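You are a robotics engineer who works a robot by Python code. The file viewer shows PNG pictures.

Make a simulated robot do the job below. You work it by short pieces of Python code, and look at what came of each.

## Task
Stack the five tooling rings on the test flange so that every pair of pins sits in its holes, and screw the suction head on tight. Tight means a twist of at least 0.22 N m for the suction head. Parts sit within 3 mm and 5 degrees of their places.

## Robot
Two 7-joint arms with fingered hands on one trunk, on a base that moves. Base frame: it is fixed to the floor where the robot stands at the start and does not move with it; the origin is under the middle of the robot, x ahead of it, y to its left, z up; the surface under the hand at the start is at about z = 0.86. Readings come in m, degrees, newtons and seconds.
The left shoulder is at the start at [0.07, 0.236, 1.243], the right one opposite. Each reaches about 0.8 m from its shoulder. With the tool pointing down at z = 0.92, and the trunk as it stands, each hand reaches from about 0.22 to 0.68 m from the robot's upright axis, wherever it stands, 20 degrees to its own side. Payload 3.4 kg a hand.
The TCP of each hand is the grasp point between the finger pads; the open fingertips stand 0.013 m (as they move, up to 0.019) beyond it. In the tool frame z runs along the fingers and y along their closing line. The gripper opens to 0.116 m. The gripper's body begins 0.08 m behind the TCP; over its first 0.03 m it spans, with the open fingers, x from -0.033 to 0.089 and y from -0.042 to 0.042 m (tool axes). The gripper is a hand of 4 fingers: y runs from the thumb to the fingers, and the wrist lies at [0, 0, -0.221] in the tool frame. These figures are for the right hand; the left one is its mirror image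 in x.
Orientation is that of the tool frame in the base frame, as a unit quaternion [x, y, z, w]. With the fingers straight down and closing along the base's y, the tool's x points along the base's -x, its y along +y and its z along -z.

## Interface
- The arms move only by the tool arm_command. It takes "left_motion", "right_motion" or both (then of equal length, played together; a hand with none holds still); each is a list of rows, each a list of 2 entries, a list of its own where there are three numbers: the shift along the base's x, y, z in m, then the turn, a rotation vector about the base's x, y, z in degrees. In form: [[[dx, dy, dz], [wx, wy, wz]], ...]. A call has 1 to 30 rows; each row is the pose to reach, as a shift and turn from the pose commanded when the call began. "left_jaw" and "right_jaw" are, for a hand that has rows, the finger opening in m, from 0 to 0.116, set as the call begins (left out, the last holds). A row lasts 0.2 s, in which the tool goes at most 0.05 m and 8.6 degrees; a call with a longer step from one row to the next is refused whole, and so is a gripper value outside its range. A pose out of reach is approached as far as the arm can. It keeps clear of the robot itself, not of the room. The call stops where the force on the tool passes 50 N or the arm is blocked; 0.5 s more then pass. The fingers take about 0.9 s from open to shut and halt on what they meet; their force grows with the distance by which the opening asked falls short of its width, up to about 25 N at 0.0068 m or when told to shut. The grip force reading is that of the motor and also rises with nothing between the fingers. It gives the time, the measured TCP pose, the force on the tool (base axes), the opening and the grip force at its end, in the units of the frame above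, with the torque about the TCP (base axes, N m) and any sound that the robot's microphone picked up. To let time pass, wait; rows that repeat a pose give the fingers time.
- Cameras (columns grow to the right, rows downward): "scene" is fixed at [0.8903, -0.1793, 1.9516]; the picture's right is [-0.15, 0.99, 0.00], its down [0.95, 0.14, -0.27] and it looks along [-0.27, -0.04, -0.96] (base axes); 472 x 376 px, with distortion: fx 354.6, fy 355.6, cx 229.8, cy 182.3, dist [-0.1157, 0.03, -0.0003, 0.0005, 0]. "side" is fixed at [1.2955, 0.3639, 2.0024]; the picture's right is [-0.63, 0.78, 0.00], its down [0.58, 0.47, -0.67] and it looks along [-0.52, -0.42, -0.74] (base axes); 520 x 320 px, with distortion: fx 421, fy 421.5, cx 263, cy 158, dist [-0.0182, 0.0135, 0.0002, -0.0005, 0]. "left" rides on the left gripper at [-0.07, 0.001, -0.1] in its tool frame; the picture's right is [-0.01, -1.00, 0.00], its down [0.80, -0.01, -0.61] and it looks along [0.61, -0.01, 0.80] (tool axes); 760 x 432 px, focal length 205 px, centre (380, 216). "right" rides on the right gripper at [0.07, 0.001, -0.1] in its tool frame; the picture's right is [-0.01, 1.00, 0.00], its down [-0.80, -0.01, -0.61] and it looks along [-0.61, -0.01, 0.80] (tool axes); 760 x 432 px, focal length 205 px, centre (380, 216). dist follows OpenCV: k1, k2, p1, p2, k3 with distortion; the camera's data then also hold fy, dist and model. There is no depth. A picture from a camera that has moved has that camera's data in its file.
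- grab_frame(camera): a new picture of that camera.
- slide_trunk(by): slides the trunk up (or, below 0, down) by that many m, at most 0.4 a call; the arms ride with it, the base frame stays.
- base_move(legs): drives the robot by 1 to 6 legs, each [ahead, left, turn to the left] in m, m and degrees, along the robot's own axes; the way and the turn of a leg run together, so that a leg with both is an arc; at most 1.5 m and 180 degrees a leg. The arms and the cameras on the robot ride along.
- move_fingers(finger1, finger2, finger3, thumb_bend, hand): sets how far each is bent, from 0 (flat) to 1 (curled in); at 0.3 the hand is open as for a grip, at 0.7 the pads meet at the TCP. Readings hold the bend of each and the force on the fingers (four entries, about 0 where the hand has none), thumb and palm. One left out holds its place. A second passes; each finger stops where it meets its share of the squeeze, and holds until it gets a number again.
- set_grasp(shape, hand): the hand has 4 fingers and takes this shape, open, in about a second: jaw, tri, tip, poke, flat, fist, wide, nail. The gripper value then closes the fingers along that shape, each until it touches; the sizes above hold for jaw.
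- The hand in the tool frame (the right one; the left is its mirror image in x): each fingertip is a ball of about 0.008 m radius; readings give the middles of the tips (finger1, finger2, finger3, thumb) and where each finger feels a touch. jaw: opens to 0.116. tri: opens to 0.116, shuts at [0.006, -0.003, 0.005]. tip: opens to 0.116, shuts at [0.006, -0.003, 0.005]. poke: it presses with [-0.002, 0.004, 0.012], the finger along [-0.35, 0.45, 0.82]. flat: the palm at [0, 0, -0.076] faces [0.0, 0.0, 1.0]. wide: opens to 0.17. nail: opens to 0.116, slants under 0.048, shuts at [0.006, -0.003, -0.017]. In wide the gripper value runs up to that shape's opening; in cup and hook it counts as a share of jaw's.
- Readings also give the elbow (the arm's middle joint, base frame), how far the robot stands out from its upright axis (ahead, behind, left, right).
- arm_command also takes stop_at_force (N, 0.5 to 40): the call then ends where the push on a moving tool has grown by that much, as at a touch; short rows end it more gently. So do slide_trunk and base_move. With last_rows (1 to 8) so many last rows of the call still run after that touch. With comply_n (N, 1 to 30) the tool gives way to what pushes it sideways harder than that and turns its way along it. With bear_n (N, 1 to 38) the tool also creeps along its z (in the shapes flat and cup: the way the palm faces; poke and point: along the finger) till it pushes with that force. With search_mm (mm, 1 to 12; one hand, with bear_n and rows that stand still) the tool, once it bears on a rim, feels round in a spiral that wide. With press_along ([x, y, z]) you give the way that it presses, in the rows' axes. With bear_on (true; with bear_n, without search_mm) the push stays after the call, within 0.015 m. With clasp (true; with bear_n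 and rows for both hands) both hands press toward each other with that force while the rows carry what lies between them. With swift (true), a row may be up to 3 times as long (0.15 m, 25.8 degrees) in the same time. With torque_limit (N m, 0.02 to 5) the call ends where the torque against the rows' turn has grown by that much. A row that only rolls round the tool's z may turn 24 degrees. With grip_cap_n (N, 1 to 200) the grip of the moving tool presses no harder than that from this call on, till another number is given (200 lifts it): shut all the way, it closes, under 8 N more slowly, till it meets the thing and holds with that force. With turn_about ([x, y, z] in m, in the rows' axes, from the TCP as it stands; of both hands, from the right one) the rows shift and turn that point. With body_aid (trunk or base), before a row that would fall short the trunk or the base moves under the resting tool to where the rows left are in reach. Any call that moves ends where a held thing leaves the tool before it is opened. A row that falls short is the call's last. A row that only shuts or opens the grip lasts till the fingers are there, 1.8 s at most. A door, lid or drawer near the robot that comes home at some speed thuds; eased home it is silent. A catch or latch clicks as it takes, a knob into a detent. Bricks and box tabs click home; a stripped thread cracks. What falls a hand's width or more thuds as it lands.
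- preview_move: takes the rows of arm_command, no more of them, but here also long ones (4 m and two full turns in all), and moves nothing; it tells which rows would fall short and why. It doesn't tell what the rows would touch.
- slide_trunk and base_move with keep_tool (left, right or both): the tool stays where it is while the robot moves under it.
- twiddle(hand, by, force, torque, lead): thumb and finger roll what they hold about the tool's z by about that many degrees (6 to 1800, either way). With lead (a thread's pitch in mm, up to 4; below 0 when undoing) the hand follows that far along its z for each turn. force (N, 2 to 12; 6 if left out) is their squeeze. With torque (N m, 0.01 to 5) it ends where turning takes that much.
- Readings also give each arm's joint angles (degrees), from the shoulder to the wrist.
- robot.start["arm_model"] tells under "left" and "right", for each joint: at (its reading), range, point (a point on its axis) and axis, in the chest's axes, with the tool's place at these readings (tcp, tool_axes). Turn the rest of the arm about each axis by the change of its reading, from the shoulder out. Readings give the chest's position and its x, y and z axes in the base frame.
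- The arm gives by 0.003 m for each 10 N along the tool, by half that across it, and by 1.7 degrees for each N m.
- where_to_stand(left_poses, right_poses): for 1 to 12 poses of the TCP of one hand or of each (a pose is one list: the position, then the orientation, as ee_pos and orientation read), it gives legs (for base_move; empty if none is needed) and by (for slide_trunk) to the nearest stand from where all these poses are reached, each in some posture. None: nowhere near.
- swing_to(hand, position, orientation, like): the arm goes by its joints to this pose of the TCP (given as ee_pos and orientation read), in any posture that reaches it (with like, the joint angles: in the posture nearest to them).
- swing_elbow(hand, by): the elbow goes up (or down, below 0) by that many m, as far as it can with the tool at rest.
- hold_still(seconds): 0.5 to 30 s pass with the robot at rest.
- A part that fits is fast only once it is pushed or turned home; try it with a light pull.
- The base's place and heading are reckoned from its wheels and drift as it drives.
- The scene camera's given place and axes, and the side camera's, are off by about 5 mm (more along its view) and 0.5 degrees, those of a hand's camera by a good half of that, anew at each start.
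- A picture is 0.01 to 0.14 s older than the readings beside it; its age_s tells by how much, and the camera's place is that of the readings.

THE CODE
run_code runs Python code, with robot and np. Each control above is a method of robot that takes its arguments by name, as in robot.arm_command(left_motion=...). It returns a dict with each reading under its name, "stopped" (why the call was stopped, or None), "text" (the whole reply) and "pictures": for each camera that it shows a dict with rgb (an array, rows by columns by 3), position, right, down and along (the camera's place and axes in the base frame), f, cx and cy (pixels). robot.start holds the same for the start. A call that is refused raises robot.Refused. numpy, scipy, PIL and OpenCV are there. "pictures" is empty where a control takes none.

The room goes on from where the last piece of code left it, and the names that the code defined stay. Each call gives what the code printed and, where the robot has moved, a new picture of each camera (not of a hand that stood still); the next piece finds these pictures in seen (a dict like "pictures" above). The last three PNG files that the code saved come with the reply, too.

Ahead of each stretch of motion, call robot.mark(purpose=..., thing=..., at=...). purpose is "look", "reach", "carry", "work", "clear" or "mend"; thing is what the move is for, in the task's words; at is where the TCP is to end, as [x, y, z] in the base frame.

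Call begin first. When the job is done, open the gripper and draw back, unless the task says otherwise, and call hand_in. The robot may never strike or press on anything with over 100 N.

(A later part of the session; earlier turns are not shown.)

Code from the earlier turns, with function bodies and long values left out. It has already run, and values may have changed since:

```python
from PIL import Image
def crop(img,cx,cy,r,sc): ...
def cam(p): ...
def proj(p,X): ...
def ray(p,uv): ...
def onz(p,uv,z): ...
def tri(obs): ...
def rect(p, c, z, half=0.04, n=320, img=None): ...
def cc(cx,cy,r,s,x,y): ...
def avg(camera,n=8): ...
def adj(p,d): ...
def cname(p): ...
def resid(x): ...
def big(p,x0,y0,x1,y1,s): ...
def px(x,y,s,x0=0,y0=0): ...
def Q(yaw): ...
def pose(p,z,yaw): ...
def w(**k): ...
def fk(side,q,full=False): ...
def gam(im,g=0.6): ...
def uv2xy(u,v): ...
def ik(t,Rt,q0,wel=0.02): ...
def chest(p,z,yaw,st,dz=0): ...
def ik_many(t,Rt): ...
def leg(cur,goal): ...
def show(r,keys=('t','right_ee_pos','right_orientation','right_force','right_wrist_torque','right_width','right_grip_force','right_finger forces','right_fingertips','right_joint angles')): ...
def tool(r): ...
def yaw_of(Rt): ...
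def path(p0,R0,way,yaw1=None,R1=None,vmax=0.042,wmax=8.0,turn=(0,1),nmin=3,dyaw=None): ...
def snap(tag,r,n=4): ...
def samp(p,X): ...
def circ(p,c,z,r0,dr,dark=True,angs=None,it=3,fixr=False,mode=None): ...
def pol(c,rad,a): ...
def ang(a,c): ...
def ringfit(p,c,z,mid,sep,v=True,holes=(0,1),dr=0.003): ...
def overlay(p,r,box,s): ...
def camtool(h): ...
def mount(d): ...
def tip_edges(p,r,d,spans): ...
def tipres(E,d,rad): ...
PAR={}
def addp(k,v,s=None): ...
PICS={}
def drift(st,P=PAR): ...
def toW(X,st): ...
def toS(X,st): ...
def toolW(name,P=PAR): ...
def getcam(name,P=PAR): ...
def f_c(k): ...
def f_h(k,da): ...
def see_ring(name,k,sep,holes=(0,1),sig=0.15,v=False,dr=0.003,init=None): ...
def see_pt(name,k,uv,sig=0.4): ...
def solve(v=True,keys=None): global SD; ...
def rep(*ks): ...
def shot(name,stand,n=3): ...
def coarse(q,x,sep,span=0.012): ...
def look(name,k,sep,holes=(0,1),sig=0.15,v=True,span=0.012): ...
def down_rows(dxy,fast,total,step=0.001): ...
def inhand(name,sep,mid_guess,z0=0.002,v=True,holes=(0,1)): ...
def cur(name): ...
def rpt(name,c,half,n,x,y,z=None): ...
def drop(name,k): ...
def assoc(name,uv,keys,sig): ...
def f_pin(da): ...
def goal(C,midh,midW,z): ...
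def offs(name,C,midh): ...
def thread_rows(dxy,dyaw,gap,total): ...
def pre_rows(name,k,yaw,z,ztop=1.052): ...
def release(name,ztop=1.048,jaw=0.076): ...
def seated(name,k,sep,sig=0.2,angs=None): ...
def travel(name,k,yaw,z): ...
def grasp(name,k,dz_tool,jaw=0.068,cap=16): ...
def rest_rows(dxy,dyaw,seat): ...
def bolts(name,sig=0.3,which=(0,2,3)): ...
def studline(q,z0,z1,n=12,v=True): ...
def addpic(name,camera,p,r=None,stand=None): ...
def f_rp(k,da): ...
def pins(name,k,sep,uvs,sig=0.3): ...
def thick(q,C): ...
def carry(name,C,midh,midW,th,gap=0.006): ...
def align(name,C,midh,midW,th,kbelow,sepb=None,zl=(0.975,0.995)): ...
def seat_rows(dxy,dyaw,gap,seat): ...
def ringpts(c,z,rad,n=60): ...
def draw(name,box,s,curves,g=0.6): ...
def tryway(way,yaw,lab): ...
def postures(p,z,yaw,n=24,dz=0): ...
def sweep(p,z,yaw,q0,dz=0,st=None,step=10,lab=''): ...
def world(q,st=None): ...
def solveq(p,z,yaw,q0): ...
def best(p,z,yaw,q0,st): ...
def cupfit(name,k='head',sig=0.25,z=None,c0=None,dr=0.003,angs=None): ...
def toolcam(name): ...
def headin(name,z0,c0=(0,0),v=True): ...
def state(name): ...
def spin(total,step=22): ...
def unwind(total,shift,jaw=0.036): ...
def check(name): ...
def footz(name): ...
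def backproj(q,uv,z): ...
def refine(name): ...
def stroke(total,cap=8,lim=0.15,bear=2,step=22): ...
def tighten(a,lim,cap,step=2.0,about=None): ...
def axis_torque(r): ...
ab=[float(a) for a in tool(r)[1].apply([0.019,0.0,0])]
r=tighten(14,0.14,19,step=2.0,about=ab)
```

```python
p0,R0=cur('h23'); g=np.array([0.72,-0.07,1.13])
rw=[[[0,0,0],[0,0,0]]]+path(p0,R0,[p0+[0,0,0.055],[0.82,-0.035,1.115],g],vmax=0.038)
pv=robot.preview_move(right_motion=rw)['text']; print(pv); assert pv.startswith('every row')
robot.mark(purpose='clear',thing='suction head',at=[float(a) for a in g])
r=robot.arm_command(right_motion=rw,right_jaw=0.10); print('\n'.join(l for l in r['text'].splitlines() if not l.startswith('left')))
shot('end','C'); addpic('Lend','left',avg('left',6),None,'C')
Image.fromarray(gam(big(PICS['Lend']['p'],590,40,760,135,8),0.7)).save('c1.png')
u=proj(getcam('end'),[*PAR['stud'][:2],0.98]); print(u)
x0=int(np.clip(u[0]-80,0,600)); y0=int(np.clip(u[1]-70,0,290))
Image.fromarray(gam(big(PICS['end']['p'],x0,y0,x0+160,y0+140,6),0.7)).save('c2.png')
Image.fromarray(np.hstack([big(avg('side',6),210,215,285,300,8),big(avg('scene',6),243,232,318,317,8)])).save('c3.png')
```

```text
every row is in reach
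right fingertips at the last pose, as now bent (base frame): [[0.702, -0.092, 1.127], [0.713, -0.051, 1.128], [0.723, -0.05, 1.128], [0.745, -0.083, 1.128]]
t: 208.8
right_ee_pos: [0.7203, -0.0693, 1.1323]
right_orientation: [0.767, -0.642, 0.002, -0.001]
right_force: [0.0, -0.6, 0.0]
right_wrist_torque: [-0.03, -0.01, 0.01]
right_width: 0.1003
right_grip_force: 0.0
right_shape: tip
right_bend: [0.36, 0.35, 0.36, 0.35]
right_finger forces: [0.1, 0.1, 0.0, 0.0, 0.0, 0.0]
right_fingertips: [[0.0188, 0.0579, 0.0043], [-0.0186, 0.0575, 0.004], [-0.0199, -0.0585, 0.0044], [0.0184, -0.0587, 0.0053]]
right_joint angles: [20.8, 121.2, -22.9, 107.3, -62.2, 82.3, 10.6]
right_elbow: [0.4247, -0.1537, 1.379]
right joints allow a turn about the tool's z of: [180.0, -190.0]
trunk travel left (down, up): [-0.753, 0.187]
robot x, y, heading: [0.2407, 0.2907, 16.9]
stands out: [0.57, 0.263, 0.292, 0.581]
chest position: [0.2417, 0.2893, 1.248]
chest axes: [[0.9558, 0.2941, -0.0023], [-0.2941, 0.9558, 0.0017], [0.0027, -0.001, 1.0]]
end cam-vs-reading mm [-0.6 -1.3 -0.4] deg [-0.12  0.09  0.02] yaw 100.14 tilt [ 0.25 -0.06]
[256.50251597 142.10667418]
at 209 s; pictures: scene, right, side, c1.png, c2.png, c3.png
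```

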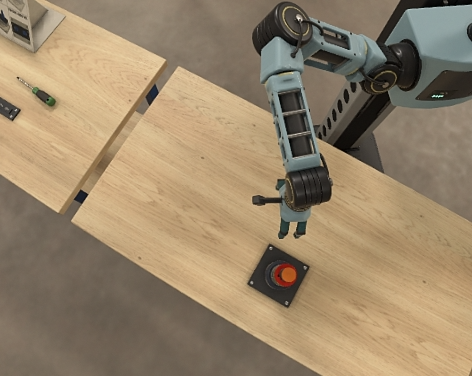

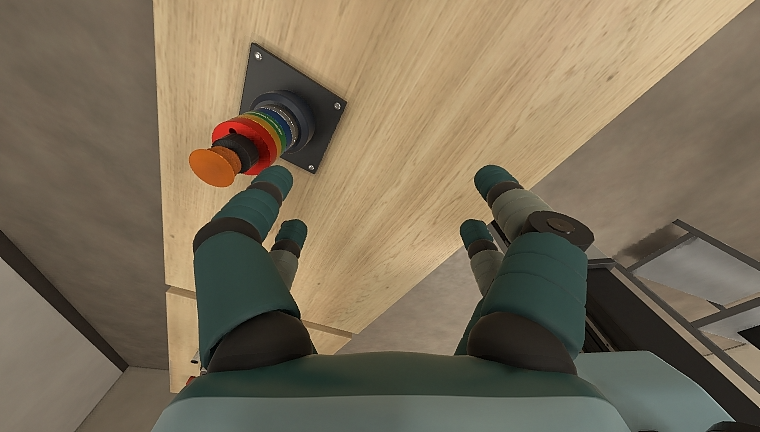

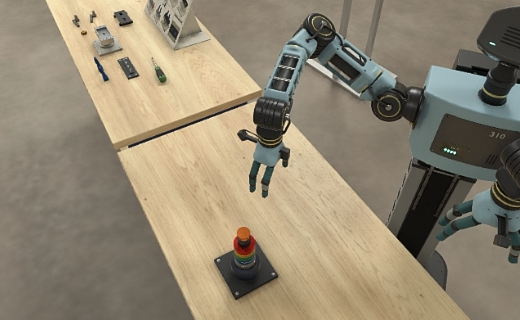

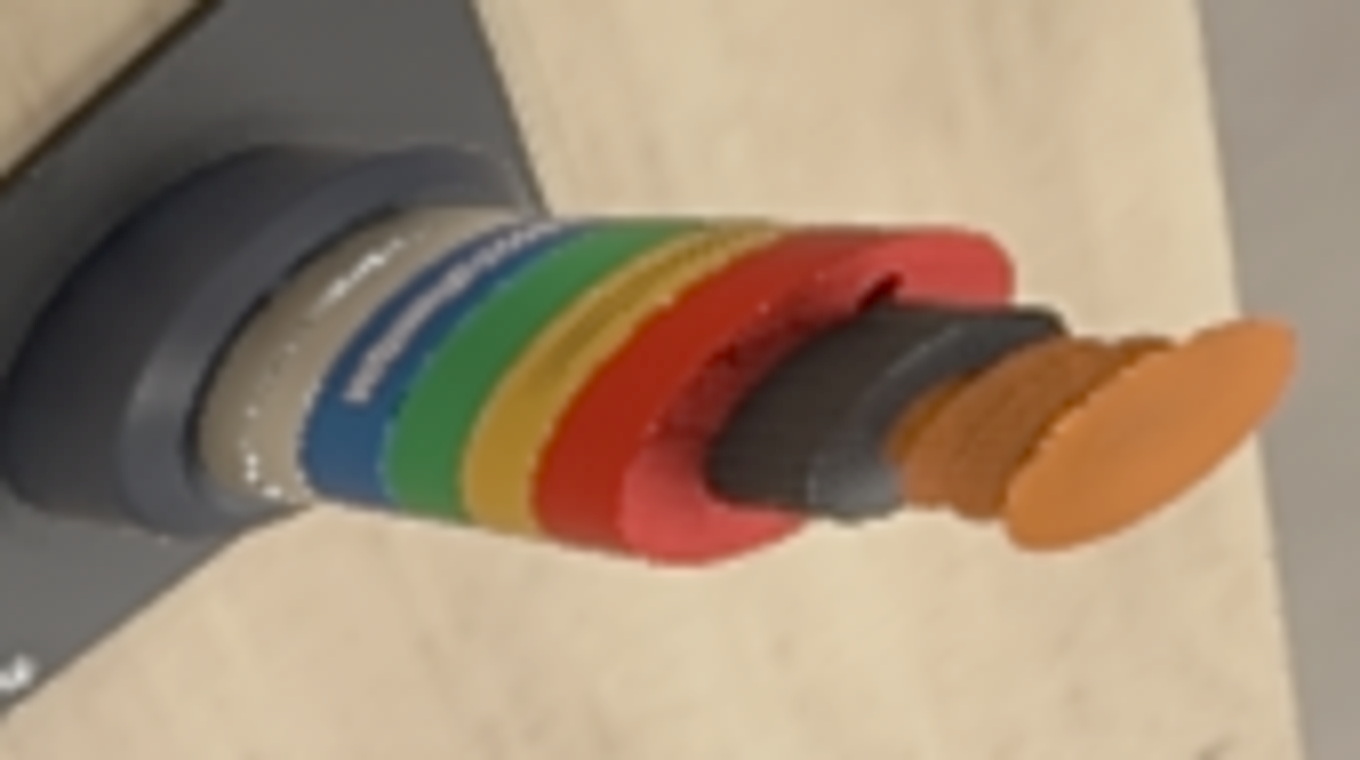

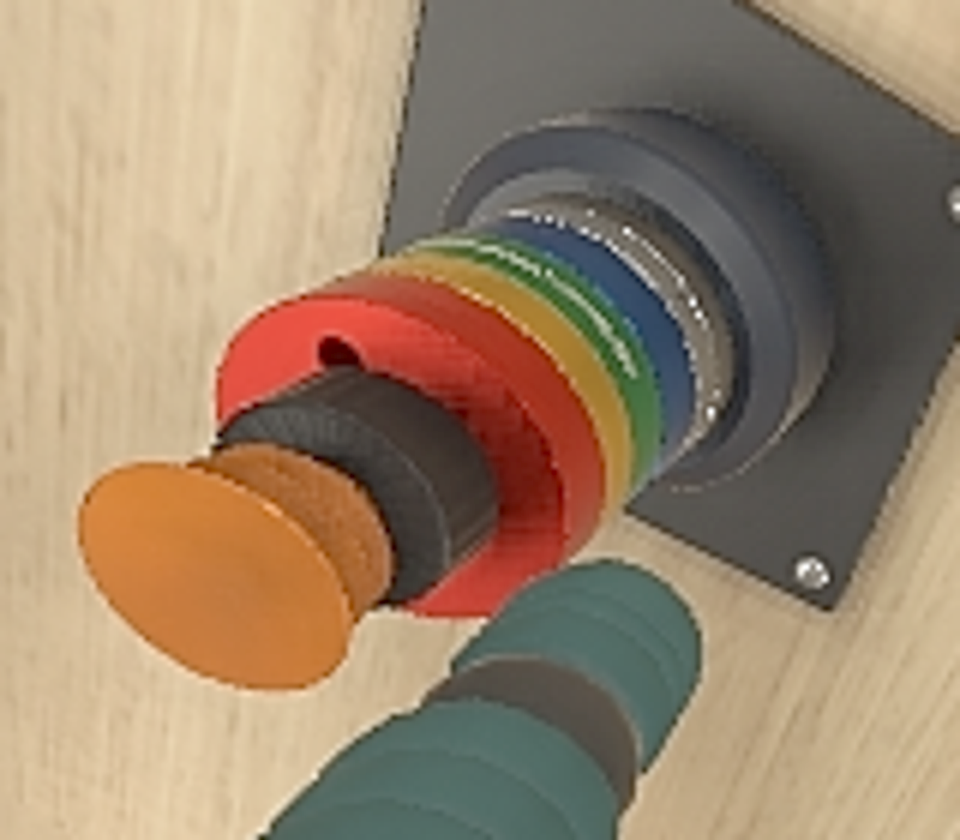

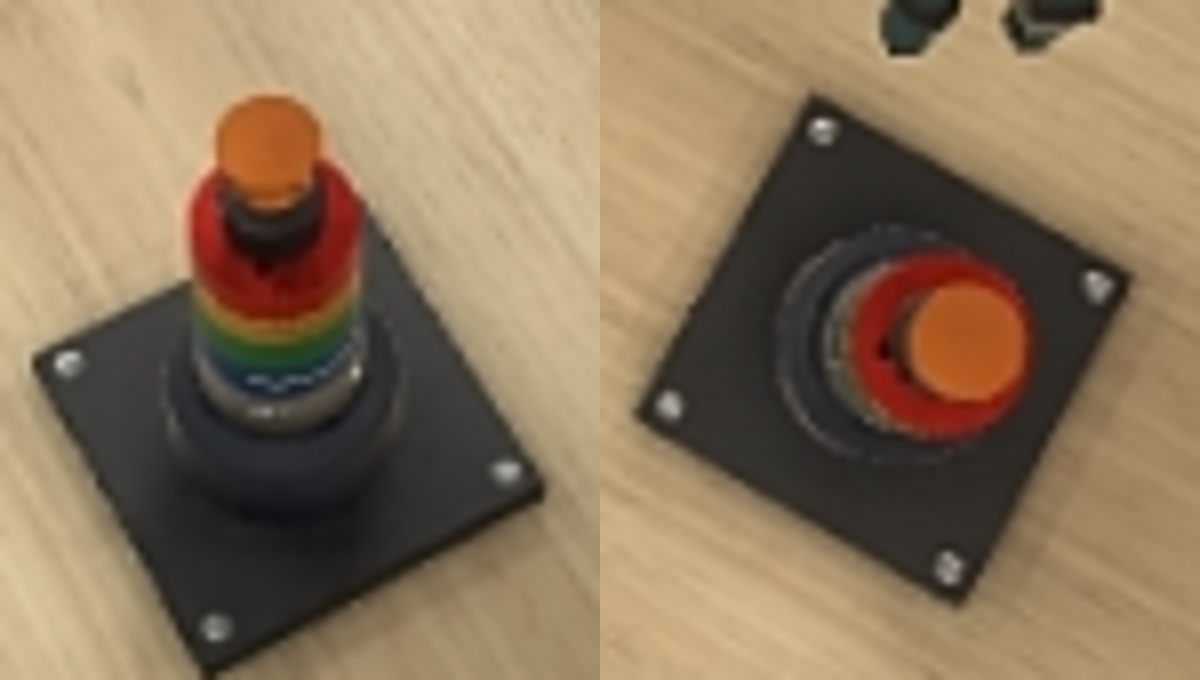

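Request:
hand_in()

```text
Handed in.
```

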